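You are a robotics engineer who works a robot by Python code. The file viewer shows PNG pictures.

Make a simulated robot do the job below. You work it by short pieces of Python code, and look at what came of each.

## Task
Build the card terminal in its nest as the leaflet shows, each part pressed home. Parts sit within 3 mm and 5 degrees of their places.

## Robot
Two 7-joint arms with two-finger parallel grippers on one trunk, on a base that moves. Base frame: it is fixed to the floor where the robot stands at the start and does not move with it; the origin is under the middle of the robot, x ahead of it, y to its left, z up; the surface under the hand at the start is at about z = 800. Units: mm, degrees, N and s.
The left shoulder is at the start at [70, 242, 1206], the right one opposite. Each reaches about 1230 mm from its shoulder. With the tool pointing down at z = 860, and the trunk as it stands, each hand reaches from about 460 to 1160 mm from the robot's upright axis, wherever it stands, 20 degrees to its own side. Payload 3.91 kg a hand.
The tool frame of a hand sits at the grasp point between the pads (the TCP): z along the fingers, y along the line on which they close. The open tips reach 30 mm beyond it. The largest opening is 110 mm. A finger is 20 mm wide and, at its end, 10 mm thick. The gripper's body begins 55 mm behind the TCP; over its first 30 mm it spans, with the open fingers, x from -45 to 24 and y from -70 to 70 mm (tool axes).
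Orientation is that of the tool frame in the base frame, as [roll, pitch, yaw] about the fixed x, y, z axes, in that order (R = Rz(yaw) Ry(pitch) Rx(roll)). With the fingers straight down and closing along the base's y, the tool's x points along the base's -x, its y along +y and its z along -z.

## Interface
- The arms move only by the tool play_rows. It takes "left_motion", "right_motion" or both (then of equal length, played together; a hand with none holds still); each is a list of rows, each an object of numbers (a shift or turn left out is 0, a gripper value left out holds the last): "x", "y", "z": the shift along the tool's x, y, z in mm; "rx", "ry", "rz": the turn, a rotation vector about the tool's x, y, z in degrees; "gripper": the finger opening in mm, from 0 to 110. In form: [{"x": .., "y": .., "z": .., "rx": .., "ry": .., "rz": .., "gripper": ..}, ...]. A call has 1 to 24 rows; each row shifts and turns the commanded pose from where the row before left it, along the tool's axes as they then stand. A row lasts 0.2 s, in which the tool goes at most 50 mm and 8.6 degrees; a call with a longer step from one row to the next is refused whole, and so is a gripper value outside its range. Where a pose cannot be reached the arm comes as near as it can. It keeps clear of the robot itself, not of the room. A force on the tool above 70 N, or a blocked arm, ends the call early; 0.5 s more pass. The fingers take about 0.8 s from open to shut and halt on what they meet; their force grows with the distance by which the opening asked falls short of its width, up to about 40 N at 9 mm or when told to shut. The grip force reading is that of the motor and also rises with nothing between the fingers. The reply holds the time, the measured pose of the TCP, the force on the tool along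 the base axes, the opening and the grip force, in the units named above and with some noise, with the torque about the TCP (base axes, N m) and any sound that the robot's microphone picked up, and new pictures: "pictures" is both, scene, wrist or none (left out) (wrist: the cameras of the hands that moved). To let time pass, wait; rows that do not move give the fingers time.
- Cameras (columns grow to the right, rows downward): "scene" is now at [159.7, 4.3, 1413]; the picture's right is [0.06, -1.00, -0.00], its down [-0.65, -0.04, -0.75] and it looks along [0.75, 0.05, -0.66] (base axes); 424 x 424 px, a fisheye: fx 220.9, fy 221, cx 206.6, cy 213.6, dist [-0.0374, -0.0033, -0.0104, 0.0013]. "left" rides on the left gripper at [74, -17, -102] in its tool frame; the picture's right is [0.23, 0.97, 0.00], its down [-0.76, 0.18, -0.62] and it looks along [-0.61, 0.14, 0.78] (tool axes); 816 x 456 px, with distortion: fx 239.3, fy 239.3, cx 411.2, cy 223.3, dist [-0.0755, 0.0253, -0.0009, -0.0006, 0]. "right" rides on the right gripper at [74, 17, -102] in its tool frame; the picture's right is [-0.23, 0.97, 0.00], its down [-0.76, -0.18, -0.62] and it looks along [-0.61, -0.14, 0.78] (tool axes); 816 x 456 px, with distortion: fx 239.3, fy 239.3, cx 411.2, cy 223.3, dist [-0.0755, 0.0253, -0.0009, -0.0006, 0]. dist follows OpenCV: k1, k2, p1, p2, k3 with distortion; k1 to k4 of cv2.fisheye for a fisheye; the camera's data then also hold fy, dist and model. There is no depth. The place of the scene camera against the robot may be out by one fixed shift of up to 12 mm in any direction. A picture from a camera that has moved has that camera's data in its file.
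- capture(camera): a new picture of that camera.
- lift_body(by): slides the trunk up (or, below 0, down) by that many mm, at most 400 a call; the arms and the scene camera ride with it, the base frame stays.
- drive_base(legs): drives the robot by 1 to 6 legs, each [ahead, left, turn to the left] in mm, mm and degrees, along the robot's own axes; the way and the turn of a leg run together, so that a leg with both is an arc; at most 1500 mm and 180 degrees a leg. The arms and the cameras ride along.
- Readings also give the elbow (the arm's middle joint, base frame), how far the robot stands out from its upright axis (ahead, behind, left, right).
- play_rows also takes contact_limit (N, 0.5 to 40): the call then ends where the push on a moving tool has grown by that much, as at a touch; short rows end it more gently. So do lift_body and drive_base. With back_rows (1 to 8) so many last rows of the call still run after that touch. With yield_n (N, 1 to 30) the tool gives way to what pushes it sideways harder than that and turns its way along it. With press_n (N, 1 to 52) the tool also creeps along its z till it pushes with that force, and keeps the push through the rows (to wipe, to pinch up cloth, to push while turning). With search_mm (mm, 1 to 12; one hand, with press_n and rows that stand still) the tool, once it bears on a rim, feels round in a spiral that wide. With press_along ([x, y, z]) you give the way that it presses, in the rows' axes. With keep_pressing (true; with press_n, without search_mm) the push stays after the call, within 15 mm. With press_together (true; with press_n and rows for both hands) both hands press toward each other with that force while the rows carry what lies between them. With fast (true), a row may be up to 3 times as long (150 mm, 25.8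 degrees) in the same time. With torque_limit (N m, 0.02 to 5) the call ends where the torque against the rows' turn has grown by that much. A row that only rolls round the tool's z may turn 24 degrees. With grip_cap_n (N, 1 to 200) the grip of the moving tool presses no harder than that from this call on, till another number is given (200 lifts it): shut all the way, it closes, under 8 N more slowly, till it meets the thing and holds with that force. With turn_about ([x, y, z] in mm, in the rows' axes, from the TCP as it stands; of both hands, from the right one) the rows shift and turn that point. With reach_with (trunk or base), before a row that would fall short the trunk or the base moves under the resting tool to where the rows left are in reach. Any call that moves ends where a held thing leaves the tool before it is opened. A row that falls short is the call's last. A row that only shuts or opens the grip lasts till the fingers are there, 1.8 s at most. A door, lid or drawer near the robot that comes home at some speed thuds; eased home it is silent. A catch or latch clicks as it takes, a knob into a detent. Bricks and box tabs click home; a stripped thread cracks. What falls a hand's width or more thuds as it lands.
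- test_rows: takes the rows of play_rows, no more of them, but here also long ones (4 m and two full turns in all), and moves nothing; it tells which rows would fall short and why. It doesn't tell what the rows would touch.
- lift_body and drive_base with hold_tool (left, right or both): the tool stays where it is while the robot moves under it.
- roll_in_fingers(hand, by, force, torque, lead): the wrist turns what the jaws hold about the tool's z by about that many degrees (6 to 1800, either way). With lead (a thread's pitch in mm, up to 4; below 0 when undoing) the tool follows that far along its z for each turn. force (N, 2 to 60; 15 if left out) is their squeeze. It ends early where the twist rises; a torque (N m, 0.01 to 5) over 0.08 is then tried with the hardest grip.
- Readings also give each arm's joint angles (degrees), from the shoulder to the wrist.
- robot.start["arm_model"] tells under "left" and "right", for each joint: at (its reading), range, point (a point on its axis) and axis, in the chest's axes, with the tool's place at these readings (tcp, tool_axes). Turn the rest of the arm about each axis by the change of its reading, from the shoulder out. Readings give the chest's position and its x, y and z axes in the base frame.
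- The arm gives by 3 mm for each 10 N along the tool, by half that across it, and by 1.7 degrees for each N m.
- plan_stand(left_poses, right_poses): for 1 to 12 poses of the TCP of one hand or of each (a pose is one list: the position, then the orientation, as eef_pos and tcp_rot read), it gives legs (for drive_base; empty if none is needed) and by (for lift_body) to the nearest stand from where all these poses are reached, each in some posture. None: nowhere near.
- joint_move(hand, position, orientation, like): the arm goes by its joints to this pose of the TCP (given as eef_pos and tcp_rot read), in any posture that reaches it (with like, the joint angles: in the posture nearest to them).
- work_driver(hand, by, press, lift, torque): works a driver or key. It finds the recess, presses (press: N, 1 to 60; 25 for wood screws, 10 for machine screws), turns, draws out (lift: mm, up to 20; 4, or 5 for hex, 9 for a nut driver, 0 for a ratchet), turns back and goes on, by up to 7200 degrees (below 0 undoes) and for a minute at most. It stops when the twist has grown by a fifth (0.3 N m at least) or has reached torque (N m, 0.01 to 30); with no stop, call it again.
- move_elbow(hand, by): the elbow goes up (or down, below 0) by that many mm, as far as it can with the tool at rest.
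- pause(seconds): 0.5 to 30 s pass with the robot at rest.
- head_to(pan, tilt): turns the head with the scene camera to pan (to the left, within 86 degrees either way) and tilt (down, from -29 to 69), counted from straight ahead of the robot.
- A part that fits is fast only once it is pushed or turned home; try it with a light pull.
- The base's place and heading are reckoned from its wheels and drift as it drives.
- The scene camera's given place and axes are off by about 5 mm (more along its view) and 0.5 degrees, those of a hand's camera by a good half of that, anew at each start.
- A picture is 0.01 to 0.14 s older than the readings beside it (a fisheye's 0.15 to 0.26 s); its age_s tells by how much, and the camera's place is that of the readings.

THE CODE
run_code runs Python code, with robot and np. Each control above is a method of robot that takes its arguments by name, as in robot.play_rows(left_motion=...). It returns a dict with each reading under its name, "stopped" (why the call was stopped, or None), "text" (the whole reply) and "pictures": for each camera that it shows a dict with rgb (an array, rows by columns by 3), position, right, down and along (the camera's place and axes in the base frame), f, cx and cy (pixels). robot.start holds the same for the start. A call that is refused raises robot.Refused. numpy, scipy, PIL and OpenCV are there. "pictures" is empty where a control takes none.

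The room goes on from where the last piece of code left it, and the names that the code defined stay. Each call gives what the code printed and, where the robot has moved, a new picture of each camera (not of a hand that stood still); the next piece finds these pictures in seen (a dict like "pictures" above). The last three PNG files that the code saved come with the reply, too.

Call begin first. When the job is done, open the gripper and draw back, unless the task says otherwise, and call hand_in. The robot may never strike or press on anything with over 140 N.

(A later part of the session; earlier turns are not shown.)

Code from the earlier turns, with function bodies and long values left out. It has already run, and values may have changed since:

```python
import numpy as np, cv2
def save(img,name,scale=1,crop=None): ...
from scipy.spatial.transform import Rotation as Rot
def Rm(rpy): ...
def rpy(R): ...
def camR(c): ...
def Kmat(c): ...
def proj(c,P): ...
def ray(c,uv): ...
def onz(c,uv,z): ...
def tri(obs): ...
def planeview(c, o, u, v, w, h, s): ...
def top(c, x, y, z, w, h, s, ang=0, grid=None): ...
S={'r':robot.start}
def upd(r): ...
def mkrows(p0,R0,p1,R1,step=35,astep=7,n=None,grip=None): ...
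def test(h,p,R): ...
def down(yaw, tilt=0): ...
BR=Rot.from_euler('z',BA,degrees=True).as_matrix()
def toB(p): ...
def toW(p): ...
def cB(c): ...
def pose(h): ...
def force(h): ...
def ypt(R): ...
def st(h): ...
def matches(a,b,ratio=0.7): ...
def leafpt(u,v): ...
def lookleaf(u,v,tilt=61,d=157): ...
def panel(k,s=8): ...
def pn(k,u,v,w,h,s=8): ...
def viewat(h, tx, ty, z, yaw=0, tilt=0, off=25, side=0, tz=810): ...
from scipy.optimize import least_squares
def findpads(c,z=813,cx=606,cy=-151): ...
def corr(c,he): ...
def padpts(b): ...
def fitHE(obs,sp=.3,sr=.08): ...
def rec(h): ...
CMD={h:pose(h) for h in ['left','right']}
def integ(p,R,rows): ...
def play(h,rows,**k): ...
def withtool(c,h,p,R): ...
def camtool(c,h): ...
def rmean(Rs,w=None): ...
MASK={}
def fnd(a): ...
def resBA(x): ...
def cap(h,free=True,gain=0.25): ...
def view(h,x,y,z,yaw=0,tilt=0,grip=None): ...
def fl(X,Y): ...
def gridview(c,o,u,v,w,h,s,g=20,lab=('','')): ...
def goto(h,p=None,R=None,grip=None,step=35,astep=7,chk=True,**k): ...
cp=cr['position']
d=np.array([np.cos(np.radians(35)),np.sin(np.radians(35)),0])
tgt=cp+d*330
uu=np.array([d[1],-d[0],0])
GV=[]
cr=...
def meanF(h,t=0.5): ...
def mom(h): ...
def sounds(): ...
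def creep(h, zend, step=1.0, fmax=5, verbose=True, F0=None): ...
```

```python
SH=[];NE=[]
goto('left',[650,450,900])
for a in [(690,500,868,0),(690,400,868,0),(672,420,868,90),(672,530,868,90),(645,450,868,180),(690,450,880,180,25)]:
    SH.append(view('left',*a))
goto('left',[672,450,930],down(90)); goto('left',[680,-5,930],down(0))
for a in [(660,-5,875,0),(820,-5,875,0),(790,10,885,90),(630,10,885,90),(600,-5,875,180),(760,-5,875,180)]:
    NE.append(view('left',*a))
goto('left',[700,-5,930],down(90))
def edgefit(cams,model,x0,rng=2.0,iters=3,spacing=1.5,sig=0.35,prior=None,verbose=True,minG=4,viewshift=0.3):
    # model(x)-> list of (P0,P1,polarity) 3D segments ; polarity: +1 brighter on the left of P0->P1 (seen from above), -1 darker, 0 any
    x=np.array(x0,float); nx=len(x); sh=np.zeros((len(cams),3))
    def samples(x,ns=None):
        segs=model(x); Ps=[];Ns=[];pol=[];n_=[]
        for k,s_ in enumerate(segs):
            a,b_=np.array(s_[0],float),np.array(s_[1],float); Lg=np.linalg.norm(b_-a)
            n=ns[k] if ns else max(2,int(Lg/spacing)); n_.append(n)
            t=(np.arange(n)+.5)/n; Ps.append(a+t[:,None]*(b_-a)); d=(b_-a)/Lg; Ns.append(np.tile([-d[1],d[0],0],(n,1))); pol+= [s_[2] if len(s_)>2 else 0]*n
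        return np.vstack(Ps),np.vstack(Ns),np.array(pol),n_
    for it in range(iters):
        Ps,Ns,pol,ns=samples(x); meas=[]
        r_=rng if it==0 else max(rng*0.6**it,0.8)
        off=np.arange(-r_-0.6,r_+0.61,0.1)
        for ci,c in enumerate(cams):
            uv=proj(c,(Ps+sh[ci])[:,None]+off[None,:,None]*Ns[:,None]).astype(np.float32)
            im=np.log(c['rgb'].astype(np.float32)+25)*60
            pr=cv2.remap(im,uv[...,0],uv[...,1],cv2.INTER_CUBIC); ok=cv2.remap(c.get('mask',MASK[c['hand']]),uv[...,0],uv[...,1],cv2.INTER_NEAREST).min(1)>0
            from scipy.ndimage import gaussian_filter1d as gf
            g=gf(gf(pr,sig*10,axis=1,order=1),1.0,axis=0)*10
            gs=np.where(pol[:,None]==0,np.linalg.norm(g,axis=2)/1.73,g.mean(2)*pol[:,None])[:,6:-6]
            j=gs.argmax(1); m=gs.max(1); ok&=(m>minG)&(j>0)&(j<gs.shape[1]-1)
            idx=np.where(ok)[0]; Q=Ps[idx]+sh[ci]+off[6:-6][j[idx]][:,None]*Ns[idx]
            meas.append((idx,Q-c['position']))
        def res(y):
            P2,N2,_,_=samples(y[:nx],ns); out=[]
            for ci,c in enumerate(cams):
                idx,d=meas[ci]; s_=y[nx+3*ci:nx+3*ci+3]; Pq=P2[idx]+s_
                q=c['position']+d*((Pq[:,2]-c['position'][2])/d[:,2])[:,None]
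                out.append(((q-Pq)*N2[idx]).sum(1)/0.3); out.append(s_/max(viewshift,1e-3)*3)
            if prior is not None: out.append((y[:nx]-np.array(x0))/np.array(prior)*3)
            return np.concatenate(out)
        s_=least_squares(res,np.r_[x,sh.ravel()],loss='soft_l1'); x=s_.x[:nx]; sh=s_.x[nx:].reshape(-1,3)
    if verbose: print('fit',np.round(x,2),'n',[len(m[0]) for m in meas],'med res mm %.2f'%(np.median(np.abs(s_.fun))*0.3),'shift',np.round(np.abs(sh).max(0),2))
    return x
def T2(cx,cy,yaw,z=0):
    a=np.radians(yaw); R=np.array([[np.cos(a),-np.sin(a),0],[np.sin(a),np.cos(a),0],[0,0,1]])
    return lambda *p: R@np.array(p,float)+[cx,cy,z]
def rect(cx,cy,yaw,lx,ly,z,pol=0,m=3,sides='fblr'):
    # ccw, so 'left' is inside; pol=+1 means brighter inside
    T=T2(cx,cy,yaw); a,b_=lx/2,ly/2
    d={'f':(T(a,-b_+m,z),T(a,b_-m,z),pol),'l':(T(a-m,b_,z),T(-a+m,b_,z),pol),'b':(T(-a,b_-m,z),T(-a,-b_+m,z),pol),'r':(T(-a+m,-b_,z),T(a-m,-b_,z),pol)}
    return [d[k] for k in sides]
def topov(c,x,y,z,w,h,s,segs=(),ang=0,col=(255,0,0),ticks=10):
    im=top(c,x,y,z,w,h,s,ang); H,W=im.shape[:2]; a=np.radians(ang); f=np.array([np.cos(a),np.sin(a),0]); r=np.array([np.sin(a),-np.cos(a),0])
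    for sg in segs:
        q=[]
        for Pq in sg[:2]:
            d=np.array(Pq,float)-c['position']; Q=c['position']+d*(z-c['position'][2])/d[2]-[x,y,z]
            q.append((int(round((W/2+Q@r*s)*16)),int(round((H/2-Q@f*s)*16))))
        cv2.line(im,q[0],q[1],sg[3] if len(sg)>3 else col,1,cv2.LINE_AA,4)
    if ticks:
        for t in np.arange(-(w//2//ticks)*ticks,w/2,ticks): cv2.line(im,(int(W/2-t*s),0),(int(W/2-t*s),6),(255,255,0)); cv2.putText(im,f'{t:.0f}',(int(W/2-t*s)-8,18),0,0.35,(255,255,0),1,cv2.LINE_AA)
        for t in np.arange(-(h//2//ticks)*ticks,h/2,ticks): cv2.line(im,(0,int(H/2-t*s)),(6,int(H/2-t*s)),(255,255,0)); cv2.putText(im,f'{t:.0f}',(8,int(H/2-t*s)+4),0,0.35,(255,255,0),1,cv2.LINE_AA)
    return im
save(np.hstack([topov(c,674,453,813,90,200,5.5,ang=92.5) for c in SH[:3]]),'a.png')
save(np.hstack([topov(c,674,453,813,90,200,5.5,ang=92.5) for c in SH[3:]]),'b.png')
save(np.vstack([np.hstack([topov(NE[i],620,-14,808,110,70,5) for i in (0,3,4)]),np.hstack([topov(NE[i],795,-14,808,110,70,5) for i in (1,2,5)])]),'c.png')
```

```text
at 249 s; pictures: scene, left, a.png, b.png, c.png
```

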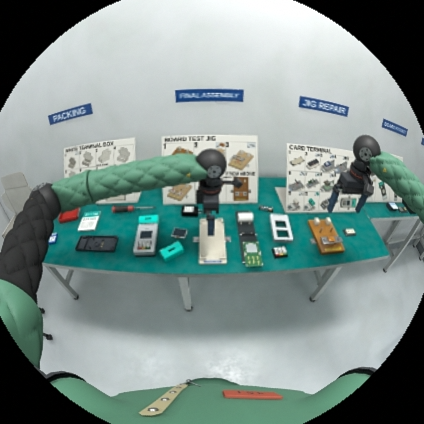

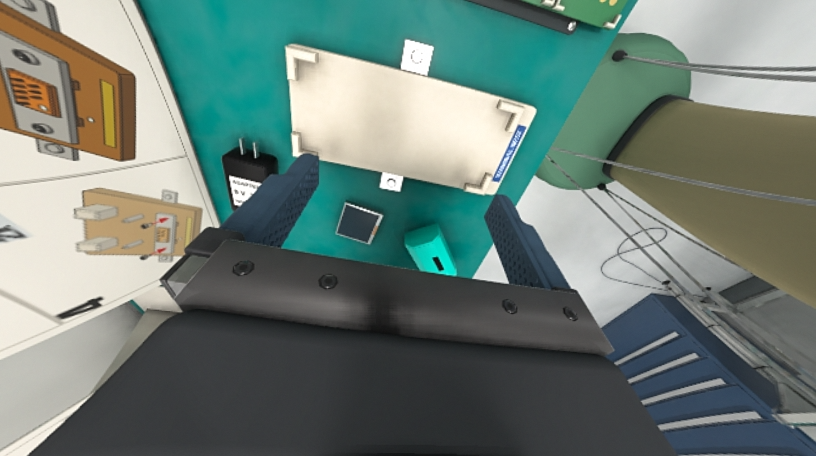

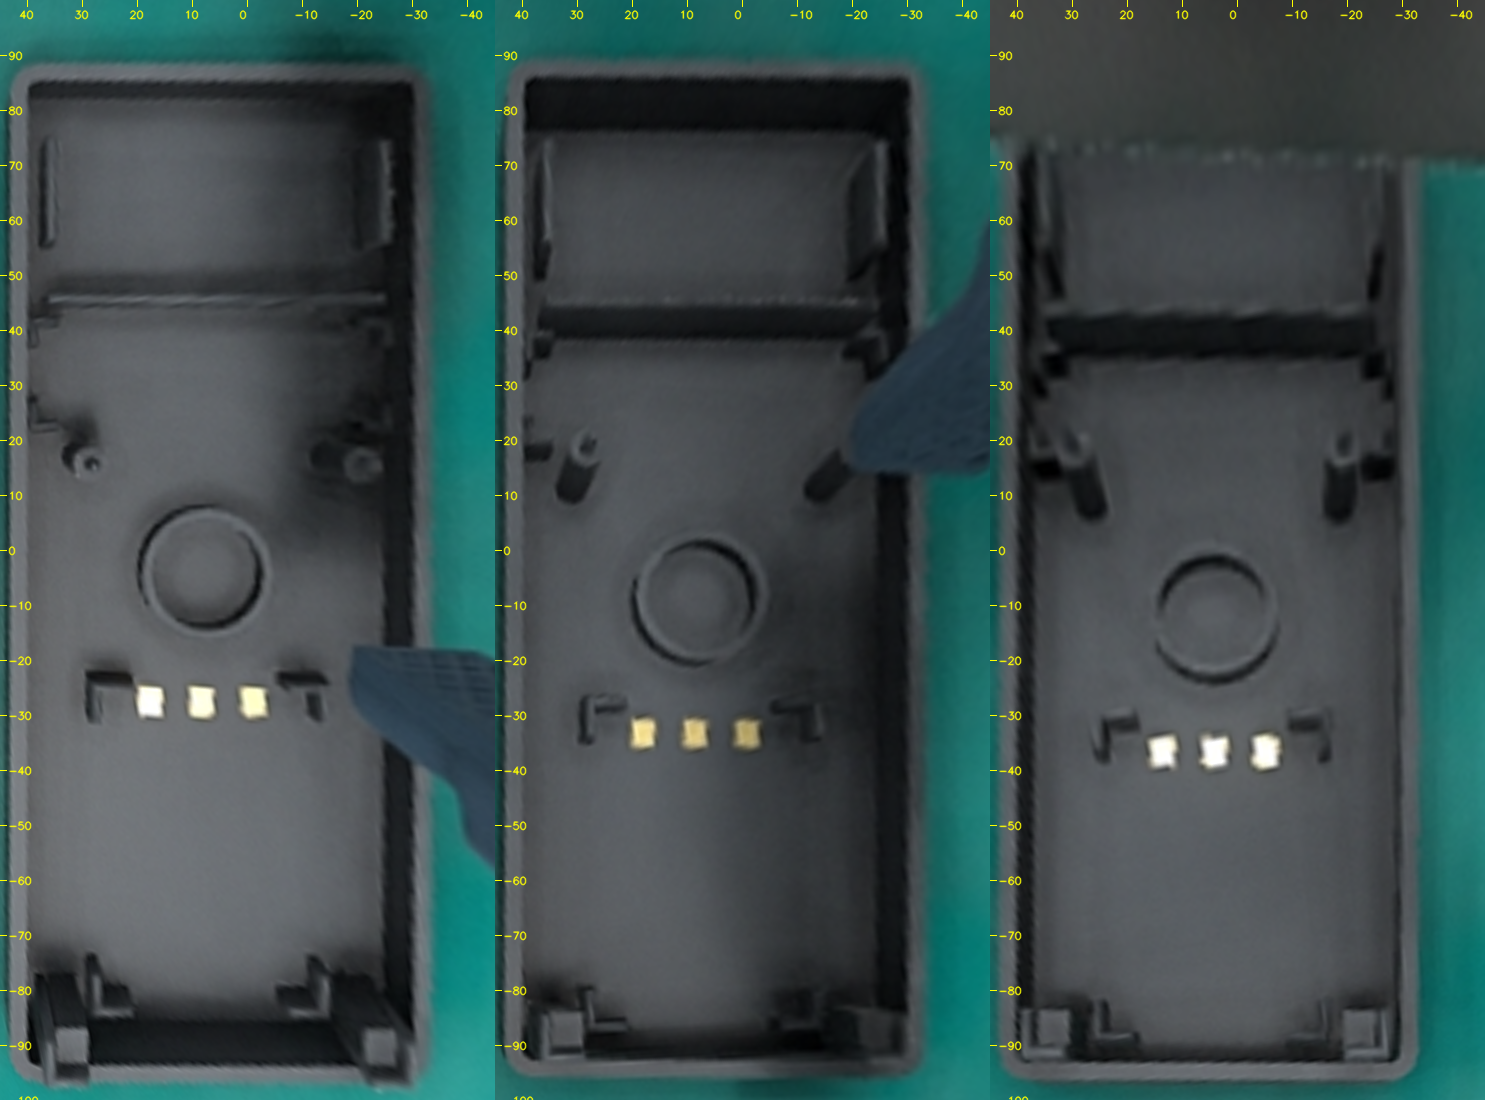

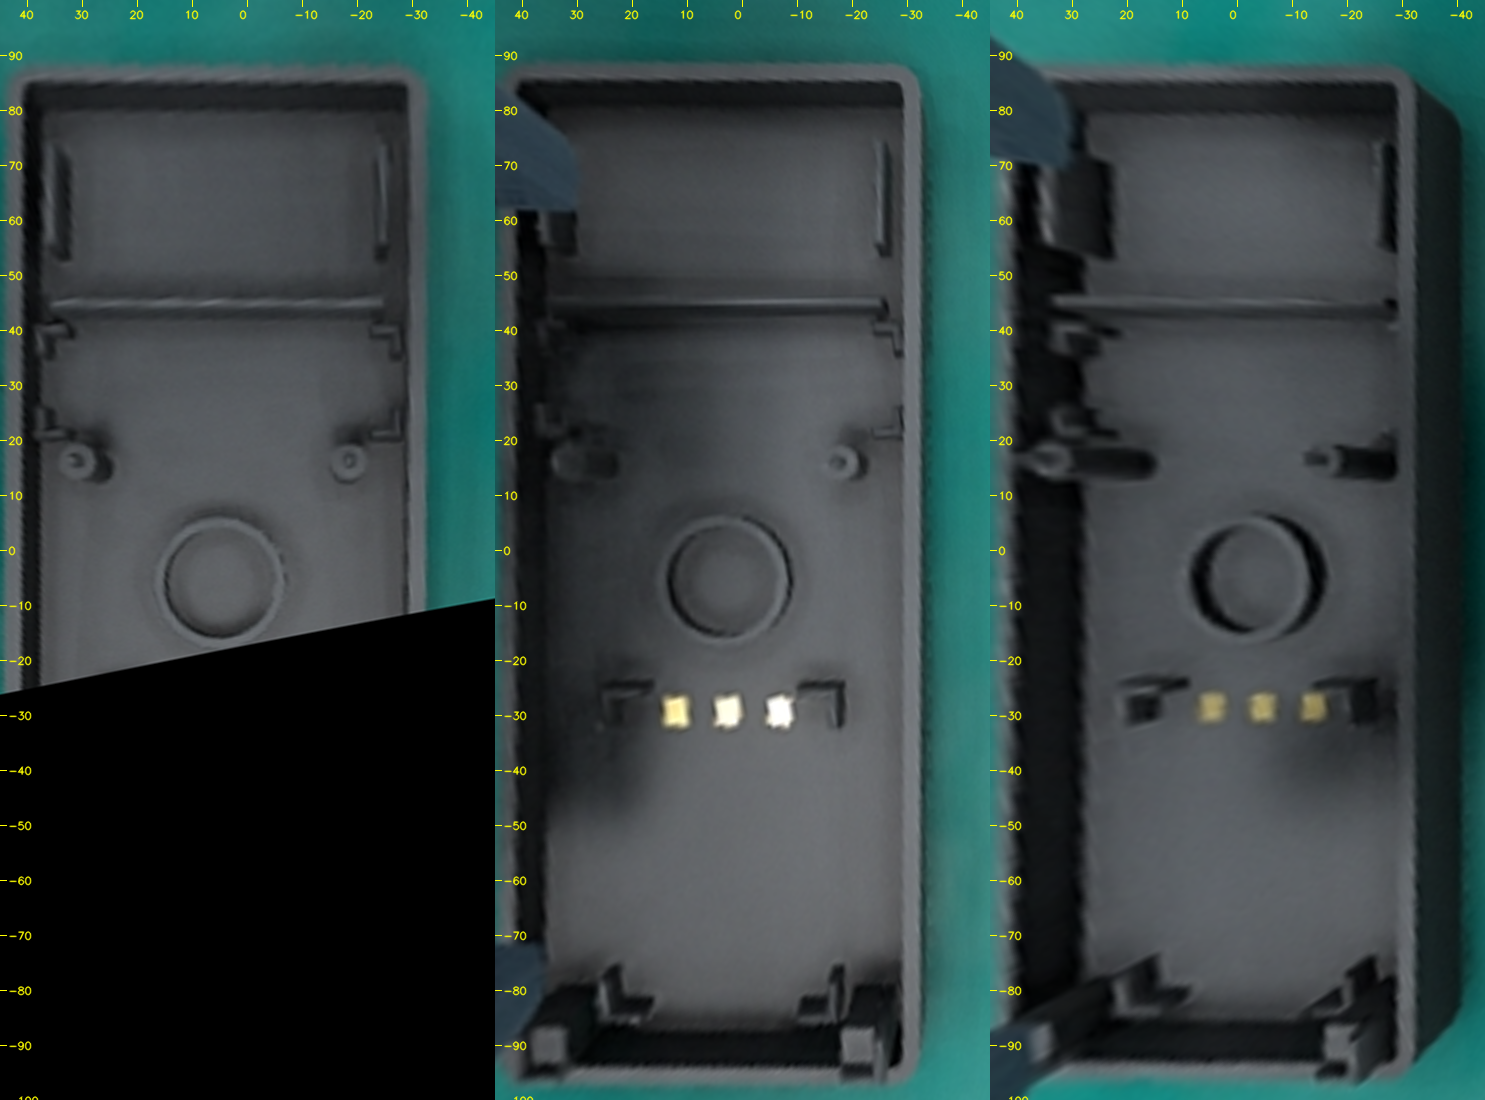

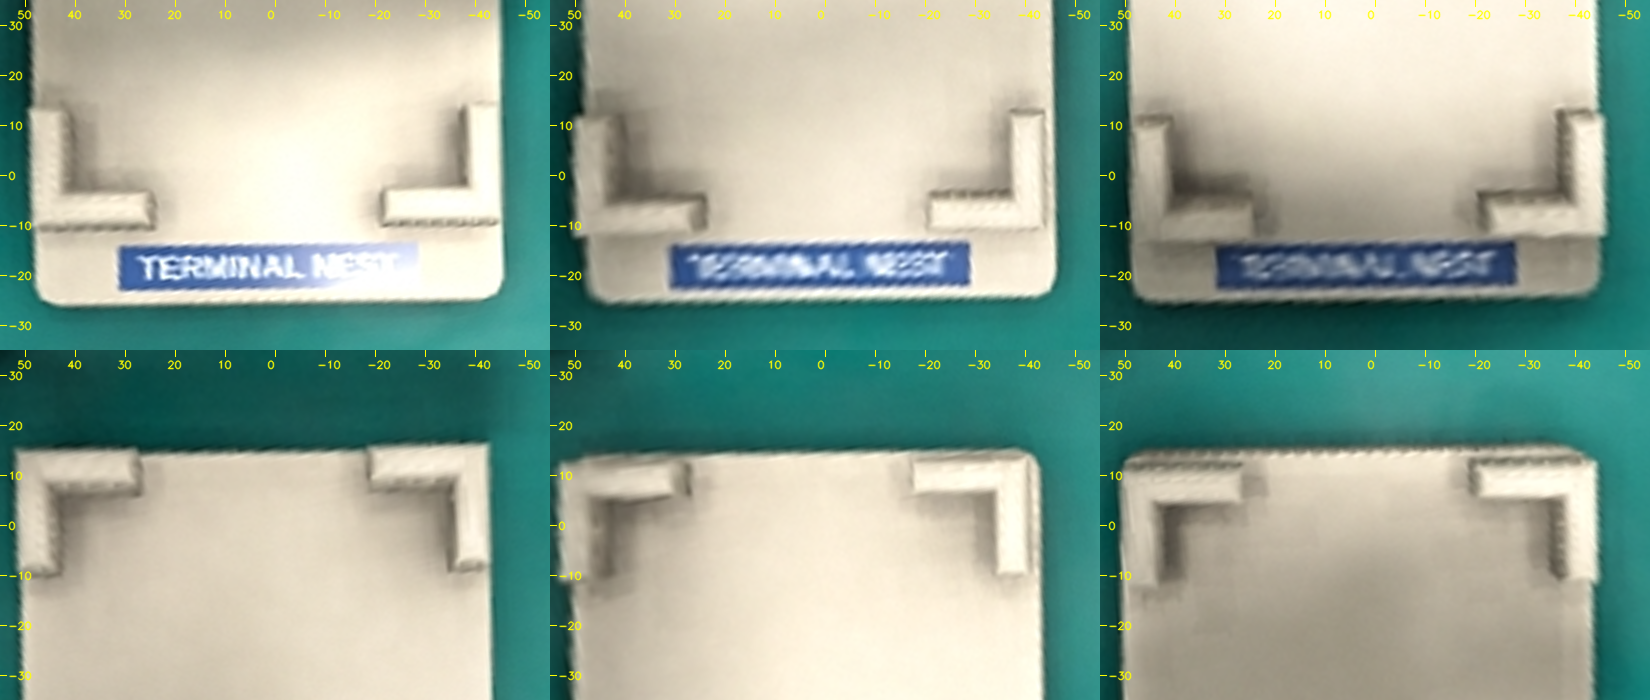

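```python
a=np.radians(92.5); c0=np.array([674,453])+np.array([np.cos(a),np.sin(a)])*-4+np.array([-np.sin(a),np.cos(a)])*5.2
def mshell(x): return rect(x[0],x[1],x[2],x[3],x[4],x[5],-1,10)
xs=edgefit(SH,mshell,[*c0,92.5,180,70.5,813.3],rng=1.5)
def mnest(x):
    cx,cy,yaw,W,zp,xa,xb,la,lb_,lw=x
    T=T2(cx,cy,yaw)
    return [(T(70,W/2,zp),T(20,W/2,zp),1),(T(-20,W/2,zp),T(-70,W/2,zp),1),(T(-70,-W/2,zp),T(-20,-W/2,zp),1),(T(20,-W/2,zp),T(70,-W/2,zp),1),
            (T(xa,-18,zp),T(xa,18,zp),1),(T(xb,38,zp),T(xb,-38,zp),1),(T(la,-20,zp),T(la,28,zp),-1),(T(lb_,28,zp),T(lb_,-20,zp),-1)]
xn=edgefit(NE,mnest,[708.7,-11.2,0.8,94,808,100.5,-113.5,-102,-111,60],rng=1.5,prior=[.01,5,5,5,5,5,5,5,5,5])
ims=[]
for c in NE:
    T=T2(*xn[:3]); xx=-86 if c['tp'][0]<700 else 86
    p=T(xx,0,0); ims.append(topov(c,p[0],p[1],813,104,50,7,rect(*xn[:3],185.5,76.5,813,m=0),ang=xn[2],ticks=5))
save(np.vstack([np.hstack([ims[0],ims[1]]),np.hstack([ims[3],ims[2]]),np.hstack([ims[4],ims[5]])]),'a.png')
```

```text
fit [668.73 448.77  92.43 177.57  69.62 813.95] n [246, 248, 214, 154, 250, 223] med res mm 0.10 shift [0.36 0.28 0.66]
fit [ 708.7   -11.26    0.82   94.36  807.75  101.31 -113.99 -102.81 -111.34   60.  ] n [212, 85, 259, 242, 178, 123] med res mm 0.10 shift [0.25 0.49 0.58]
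at 249 s; pictures: a.png
```

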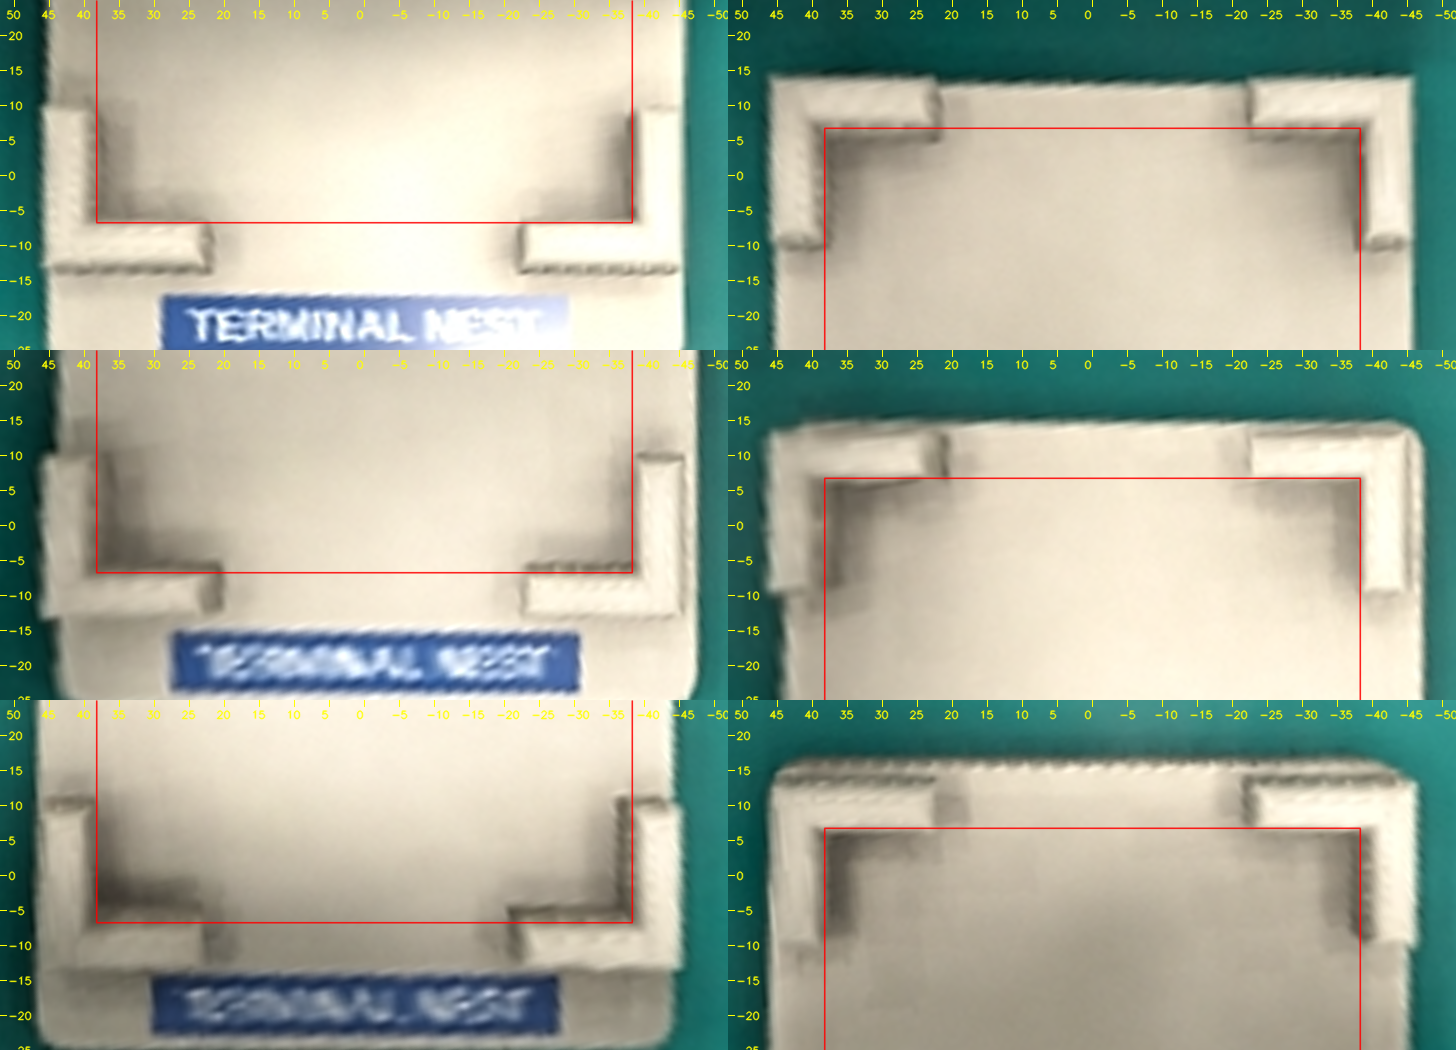

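```python
NEST=np.array([708.8,-11.26,0.82]); TN=T2(*NEST)
def settle(h,p,R,n=3,**k):
    # go there, and refine the commanded pose from the readings on the way in
    p=np.array(p,float)
    for i in range(n):
        goto(h,p+[0,0,(n-1-i)*2.5],R,**k); upd(robot.pause(seconds=0.5)); c=cap(h)
    goto(h,p,R,chk=False); upd(robot.pause(seconds=0.5)); return cap(h,gain=0.1)
def grip(h,w,cap_n=None,n=1):
    k={} if cap_n is None else dict(grip_cap_n=cap_n)
    r=upd(robot.play_rows(**{h+'_motion':[dict(gripper=float(w))]+[dict(x=0)]*(n+2)},**k)); st(h); return r
goto('left',[669,449,920],down(92.43),grip=96)
c=settle('left',[xs[0],xs[1],855],down(92.43))
o=creep('left',833,6,3)
c=cap('left'); pre=c
grip('left',0,20)
c=cap('left',free=False)
x=edgefit([c],mshell,xs,prior=[3,3,3,.01,.01,.01],viewshift=0)
goto('left',[xs[0],xs[1],870],step=10); st('left')
upd(robot.pause(seconds=0.5)); c=cap('left')
x=edgefit([c],mshell,np.r_[xs[:5],xs[5]+37],prior=[3,3,3,.01,.01,2],viewshift=0); print(c['tp'],ypt(c['tR']))
save(topov(c,xs[0],xs[1],x[5],110,210,5,mshell(x),ang=92.43),'a.png')
```

```text
z 843.1 read 843.6 F [-0.5 -1.  -0.2] M [ 0.03  0.05 -0.03] w 95.9 
z 837.1 read 836.4 F [ 0.1 -1.7 -0.1] M [-0.04 -0.01  0.  ] w 95.9 
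z 833.0 read 832.9 F [-0.5 -1.4  0.1] M [-0.01 -0.   -0.02] w 95.9 
left t 263.6 pos [667.4 447.3 833.4] yaw/tilt/lean [92.3 -0.1  0.2] F [-0.3  0.1 -0.4] M [ 0.01 -0.02  0.01] w 75.8 gf 17.9 stop None
   > left joints allow a turn about the tool's z of: [120.0, -220.0]
fit [667.9  447.83  92.32 177.57  69.62 813.96] n [189] med res mm 0.40 shift [0. 0. 0.]
left t 264.9 pos [668.1 450.  870.2] yaw/tilt/lean [92.3 -0.1  0.2] F [ 0.3  0.2 -0.9] M [ 0.02 -0.05  0.01] w 75.8 gf 18.5 stop None
   > left joints allow a turn about the tool's z of: [120.0, -220.0]
fit [668.44 449.15  92.25 177.57  69.62 851.66] n [186] med res mm 0.00 shift [0. 0. 0.]
[668.69210189 448.98921818 869.90094938] [92.34282671 -0.12560601  0.20686178]
at 265 s; pictures: scene, left, a.png
```

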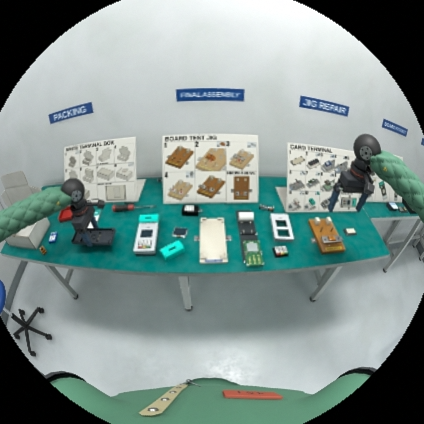

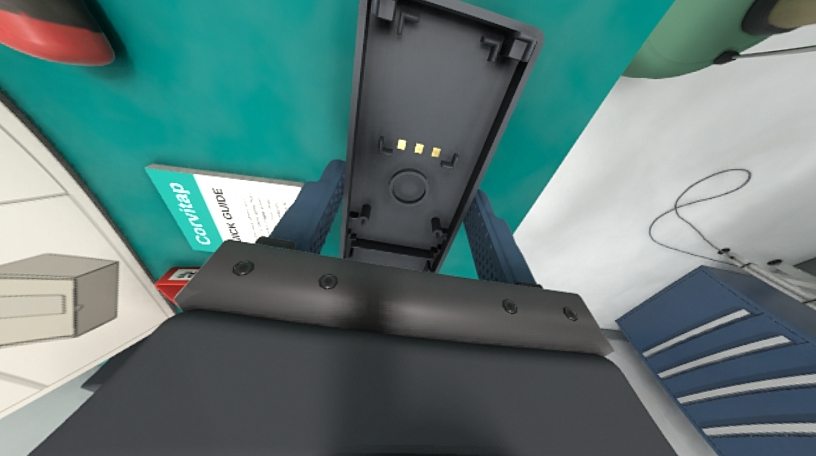

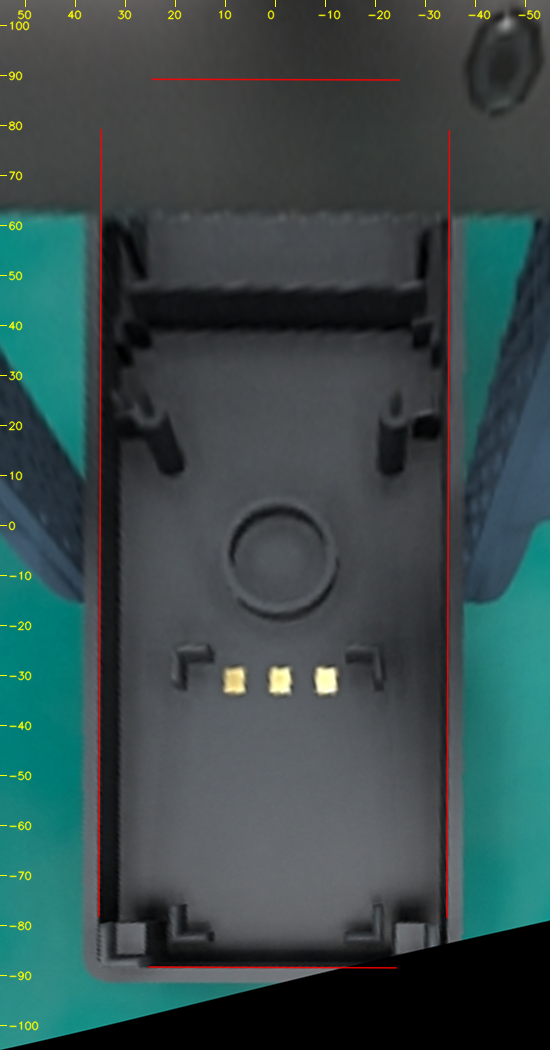

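```python
goto('left',[669,449,925]); goto('left',[700,200,925],down(45)); goto('left',[708,-11,900],down(0.82))
c=settle('left',[708.65,-11.3,853],down(0.82))
x=edgefit([c],mnest,xn,prior=[3,3,3]+[.01]*7,viewshift=0)
x=edgefit([c],mshell,np.r_[NEST,xs[3:5],834],prior=[3,3,3,.01,.01,2],viewshift=0)
o=creep('left',838,1,6); st('left')
```

```text
fit [ 708.7   -11.13    0.69   94.36  807.75  101.31 -113.99 -102.81 -111.34   60.  ] n [67] med res mm 0.06 shift [0. 0. 0.]
fit [709.02 -11.36   0.56 177.57  69.62 834.47] n [162] med res mm 0.04 shift [0. 0. 0.]
z 852.0 read 851.6 F [-1.1 -1.  -0.2] M [-0.01 -0.    0.01] w 75.8 
z 851.0 read 851.6 F [-0.  -0.5  0.7] M [-0.03 -0.03  0.  ] w 75.8 
z 850.0 read 851.1 F [ 0.  -0.9 -1.2] M [ 0.02 -0.01  0.01] w 75.8 
z 849.0 read 848.9 F [-0.1 -0.9 -0.6] M [ 0.02 -0.02  0.03] w 75.8 
z 848.0 read 848.4 F [ 0.3 -1.1  0.5] M [0.02 0.01 0.  ] w 75.8 
z 846.0 read 845.1 F [-0.3 -0.7 -0.5] M [0.07 0.01 0.05] w 75.8 
z 845.0 read 844.9 F [ 0.5 -1.   0.8] M [0.02 0.09 0.07] w 75.8 
z 844.0 read 845.0 F [ 0.3 -1.3  2.8] M [0.08 0.2  0.15] w 75.8 
z 842.0 read 841.6 F [-3.1 -1.2  0.8] M [-0.02  0.01  0.03] w 75.8 
z 841.0 read 840.7 F [-3.9 -0.3  1.1] M [-0.   -0.01  0.02] w 75.8 
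z 840.0 read 840.6 F [-3.5 -0.8  0.7] M [ 0.01 -0.02  0.  ] w 75.8 
z 839.0 read 840.6 F [ 0.1 -0.5  4.6] M [0.08 0.02 0.03] w 75.8 
z 838.0 read 840.6 F [-0.6 -0.2  5.9] M [0.03 0.03 0.02] w 75.8 
left t 289.2 pos [709.7 -11.  840.6] yaw/tilt/lean [ 0.8 -0.   0.2] F [-0.5  0.   5.7] M [0.03 0.03 0.02] w 75.8 gf 18.4 stop None
   > left joints allow a turn about the tool's z of: [70.0, -290.0]
at 289 s; pictures: scene, left
```

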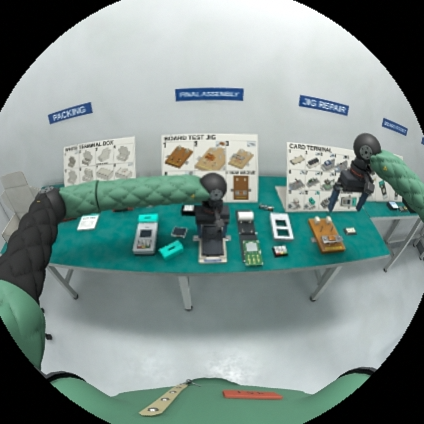

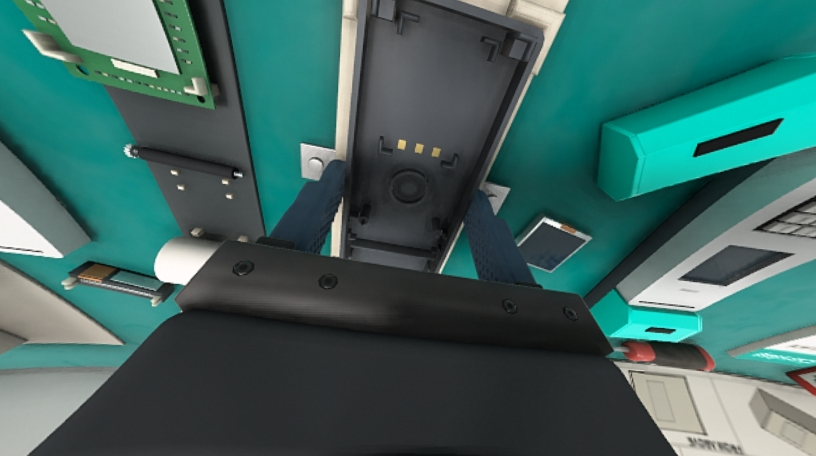

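```python
o=creep('left',833,1,18,F0=np.zeros(3)); 
goto('left',[*CMD['left'][0][:2],840.5],chk=False); print(meanF('left'))
grip('left',88)
goto('left',[*CMD['left'][0][:2],880],step=15); grip('left',110)
S2=[]
for a in [(680,-5,876,0),(770,-5,876,0),(720,-15,880,180),(640,-15,880,180),(710,10,885,90)]:
    S2.append(view('left',*a))
xs2=edgefit(S2,mshell,np.r_[NEST,xs[3:5],822],rng=1.5)
save(np.hstack([topov(c,*xs2[:2],813,100,210,5,ang=xs2[2]) for c in S2[:3]]),'a.png')
```

```text
z 837.0 read 840.5 F [-2.1  0.3  8.3] M [0.03 0.04 0.03] w 75.8 
z 836.0 read 840.5 F [-2.3 -0.8 11.7] M [ 0.06 -0.05  0.  ] w 75.8 
z 835.0 read 840.5 F [-1.7  0.8 13.4] M [0.1  0.03 0.01] w 75.8 
z 834.0 read 840.5 F [-2.1  1.6 15.1] M [0.07 0.18 0.01] w 75.8 
z 833.0 read 840.5 F [-2.4  1.2 18.1] M [0.11 0.08 0.02] w 75.8 
[-0.05876621 -0.85237699  1.3       ]
left t 295.9 pos [709.8 -10.9 840.2] yaw/tilt/lean [ 0.8 -0.1  0.2] F [-0.2  0.1  0.1] M [ 0.04 -0.01 -0.01] w 87.5 gf 0.0 stop None
   > left joints allow a turn about the tool's z of: [70.0, -290.0]
left t 298.3 pos [709.6 -11.4 879.7] yaw/tilt/lean [ 0.8 -0.1  0.3] F [0.4 0.  0.1] M [-0.03 -0.02 -0.01] w 109.5 gf 0.0 stop None
   > left joints allow a turn about the tool's z of: [70.0, -280.0]
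fit [709.14 -10.93   0.74 178.47  70.13 821.34] n [212, 174, 217, 163, 254] med res mm 0.10 shift [0.15 1.3  0.62]
at 312 s; pictures: scene, left, a.png
```

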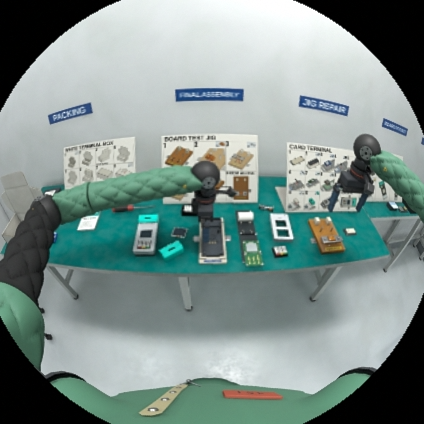

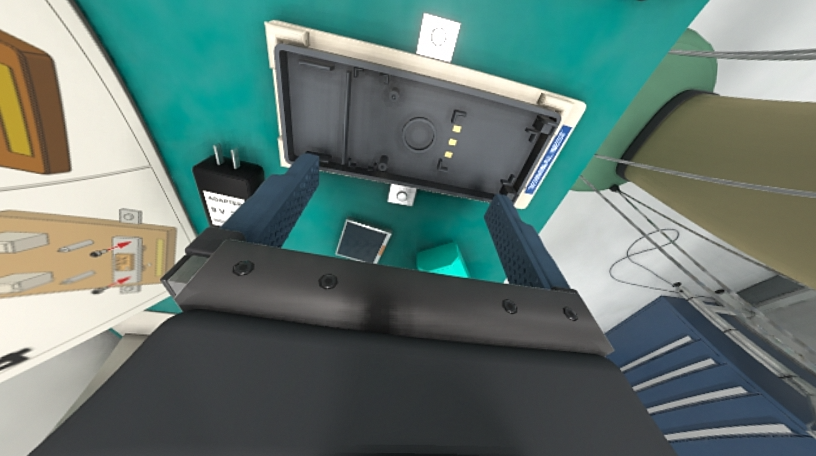

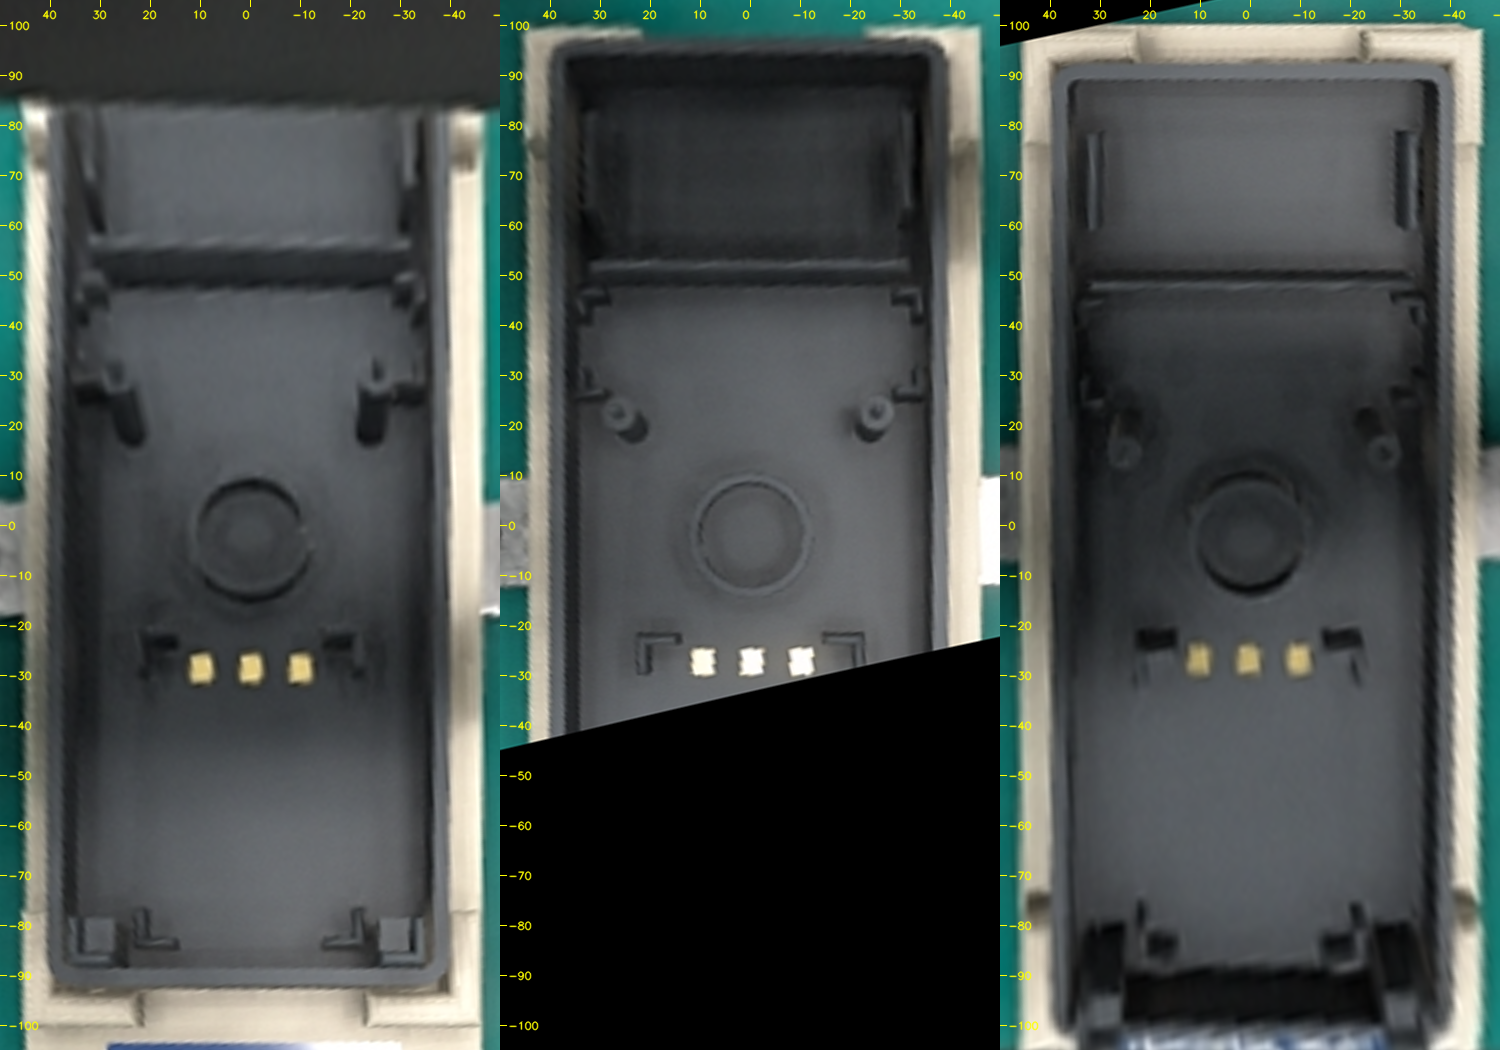

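```python
def toFrame(c,cx,cy,yaw,z0):
    Rz=Rot.from_euler('z',yaw,degrees=True).as_matrix(); d=dict(c)
    d['position']=Rz.T@(c['position']-[cx,cy,z0])
    for k in ['right','down','along']: d[k]=Rz.T@c[k]
    if 'tp' in c: d['tp']=Rz.T@(c['tp']-[cx,cy,z0]); d['tR']=Rz.T@c['tR']
    return d
SF=[]
for c,x0,z0 in [(c,xs,800) for c in SH]+[(c,xs2,807.7) for c in S2]:
    d=toFrame(c,*x0[:3],z0)
    x=edgefit([d],mshell,[0,0,0,178,70,13.8],prior=[1,1,.2,.01,.01,1],viewshift=0,rng=1.2,verbose=False)
    print(np.round(x[[0,1,2,5]],2)); SF.append(toFrame(d,x[0],x[1],x[2],x[5]-13.8))
def fuse(cams,x,y,z,w,h,s,ang=0,gain=None,med=False):
    ims=[];ms=[]
    for c in cams:
        cm=dict(c); cm['rgb']=c.get('mask',MASK[c['hand']])
        ims.append(top(c,x,y,z,w,h,s,ang).astype(np.float32)); ms.append((top(cm,x,y,z,w,h,s,ang)>250).astype(np.float32)[...,None])
    im=(np.array(ims)*np.array(ms)).sum(0)/(np.array(ms).sum(0)+1e-6)
    if gain: im=(im-gain[0])*255/(gain[1]-gain[0])
    return np.clip(im,0,255).astype(np.uint8)
def ticks(im,x,y,s,step=5):
    im=im.copy(); H,W=im.shape[:2]
    for t in np.arange(np.ceil((y-W/2/s)/step)*step,y+W/2/s,step):
        u=int(round(W/2-(t-y)*s)); cv2.line(im,(u,0),(u,6),(255,255,0)); cv2.putText(im,f'{t:.0f}',(u-10,18),0,0.35,(255,255,0),1,cv2.LINE_AA)
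    for t in np.arange(np.ceil((x-H/2/s)/step)*step,x+H/2/s,step):
        v=int(round(H/2-(t-x)*s)); cv2.line(im,(0,v),(6,v),(255,255,0)); cv2.putText(im,f'{t:.0f}',(8,v+4),0,0.35,(255,255,0),1,cv2.LINE_AA)
    return im
save(np.hstack([ticks(fuse(SF,0,0,z,84,192,6,gain=(20,120)),0,0,6) for z in (5.5,7.5,10.5)]),'a.png')
save(np.hstack([ticks(fuse(SF,0,0,z,84,192,6,gain=(20,120)),0,0,6) for z in (14,16,19)]),'b.png')
```

```text
[-0.02 -0.16  0.02 13.7 ]
[ 0.52 -0.32 -0.04 13.29]
[-0.02 -0.29 -0.05 12.38]
[-0.16  0.4  -0.09 13.45]
[-0.12  0.24 -0.   14.  ]
[ 0.14  0.43  0.11 12.89]
[-0.44 -0.01 -0.04 14.2 ]
[ 0.21 -0.12  0.05 13.17]
[ 0.16  0.19 -0.06 14.42]
[ 0.1  -1.27  0.03 13.94]
[ 0.03 -0.04  0.06 13.9 ]
at 312 s; pictures: a.png, b.png
```

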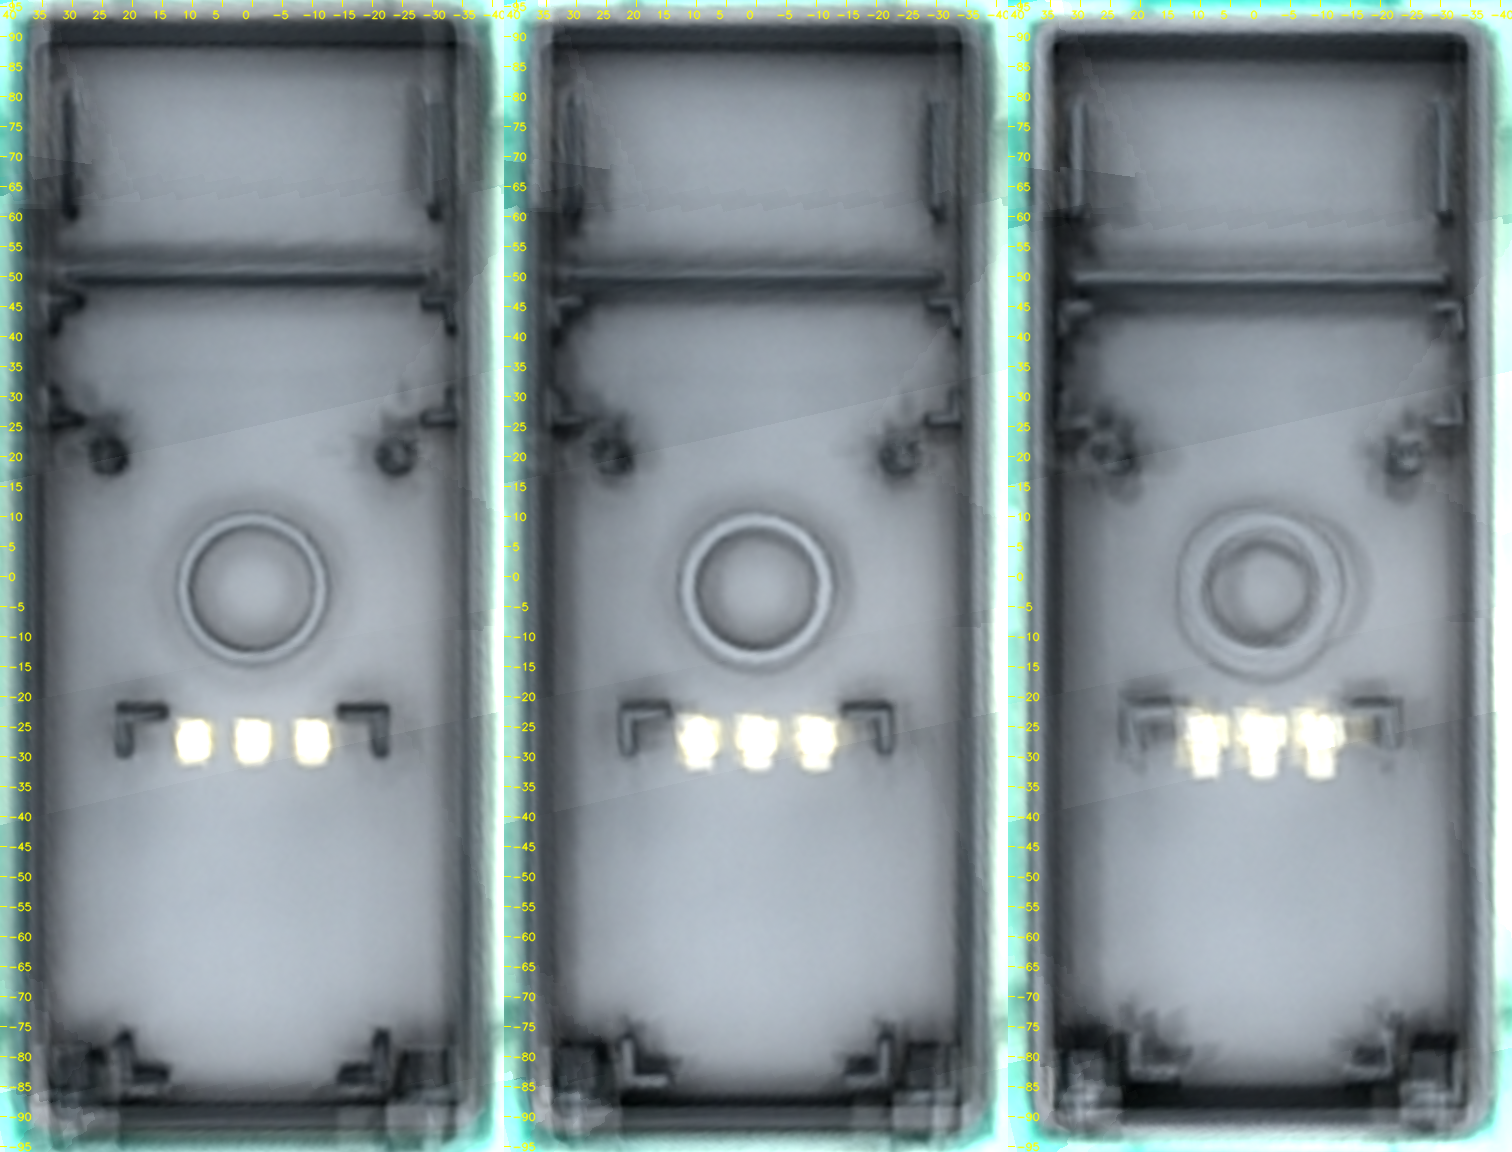

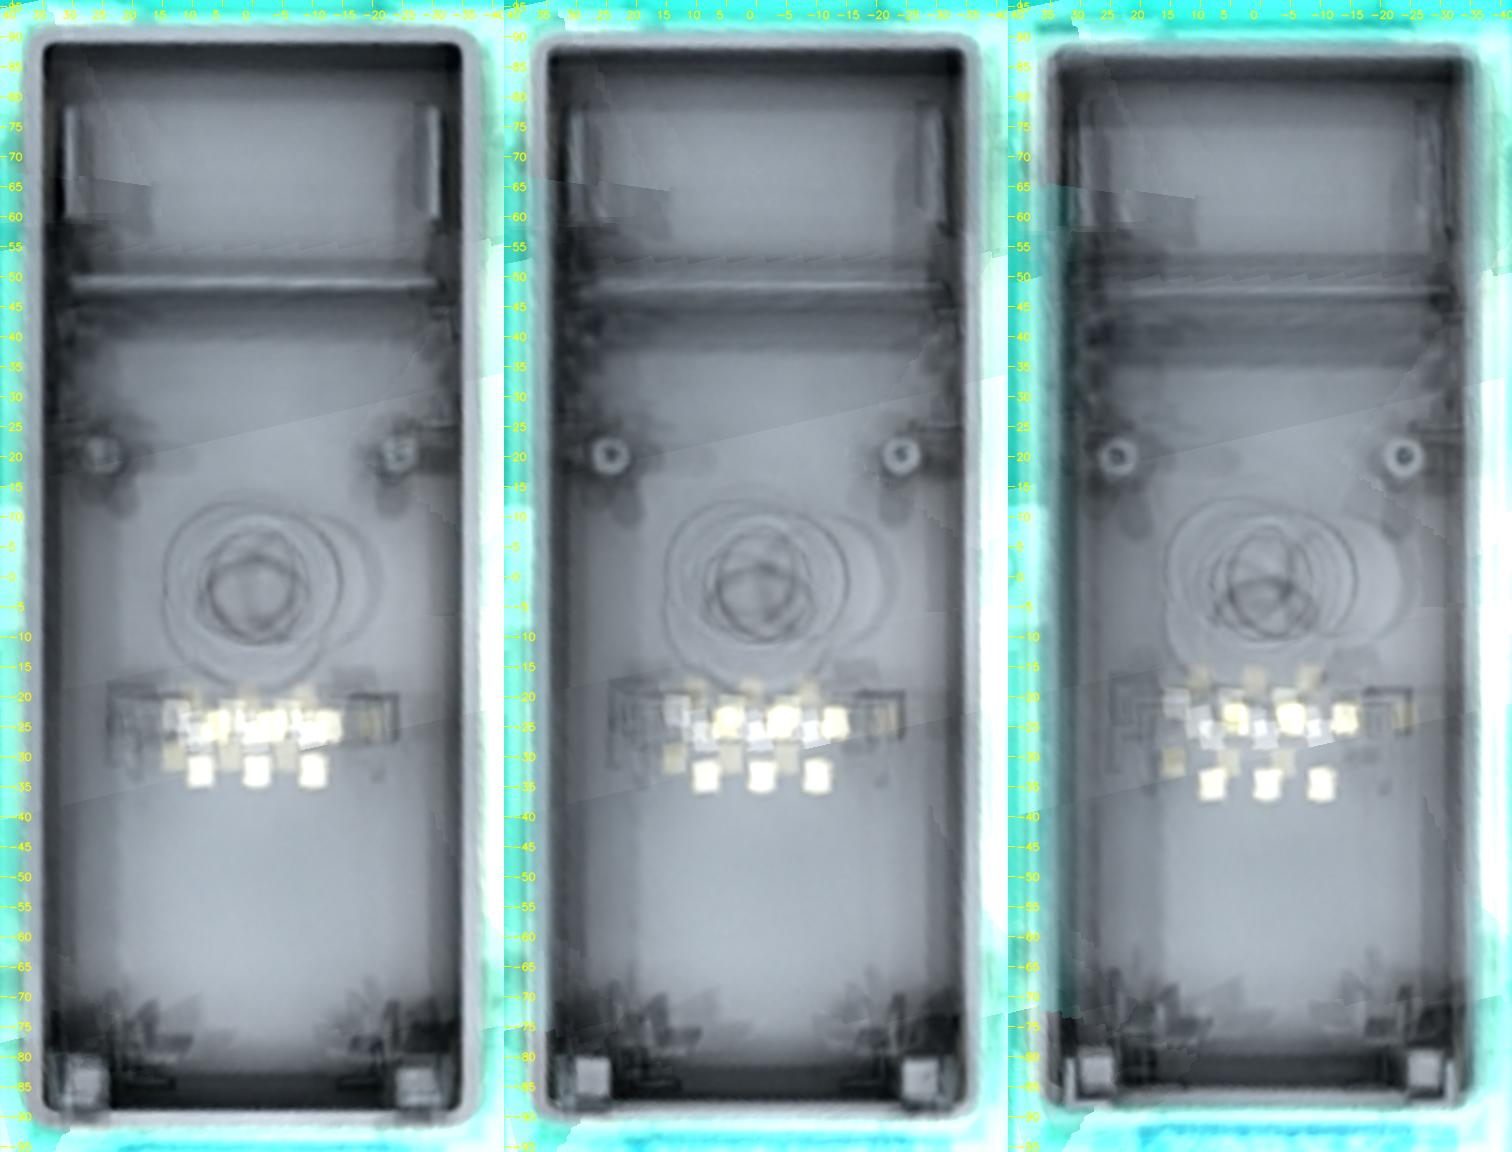

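```python
goto('left',[700,100,940],down(45)); goto('left',[700,600,940],down(17))
BT=[]
for a in [(700,640,900,0),(715,690,875,17),(690,670,880,60),(690,680,880,100)]:
    BT.append(view('left',*a))
save(np.vstack([BT[0]['rgb'][::-1,::-1],BT[3]['rgb'][::-1,::-1]]),'a.png',1.6)
save(np.hstack([topov(c,685,710,810,70,80,6,ang=17) for c in BT]),'b.png')
```

```text
at 326 s; pictures: scene, left, a.png, b.png
```

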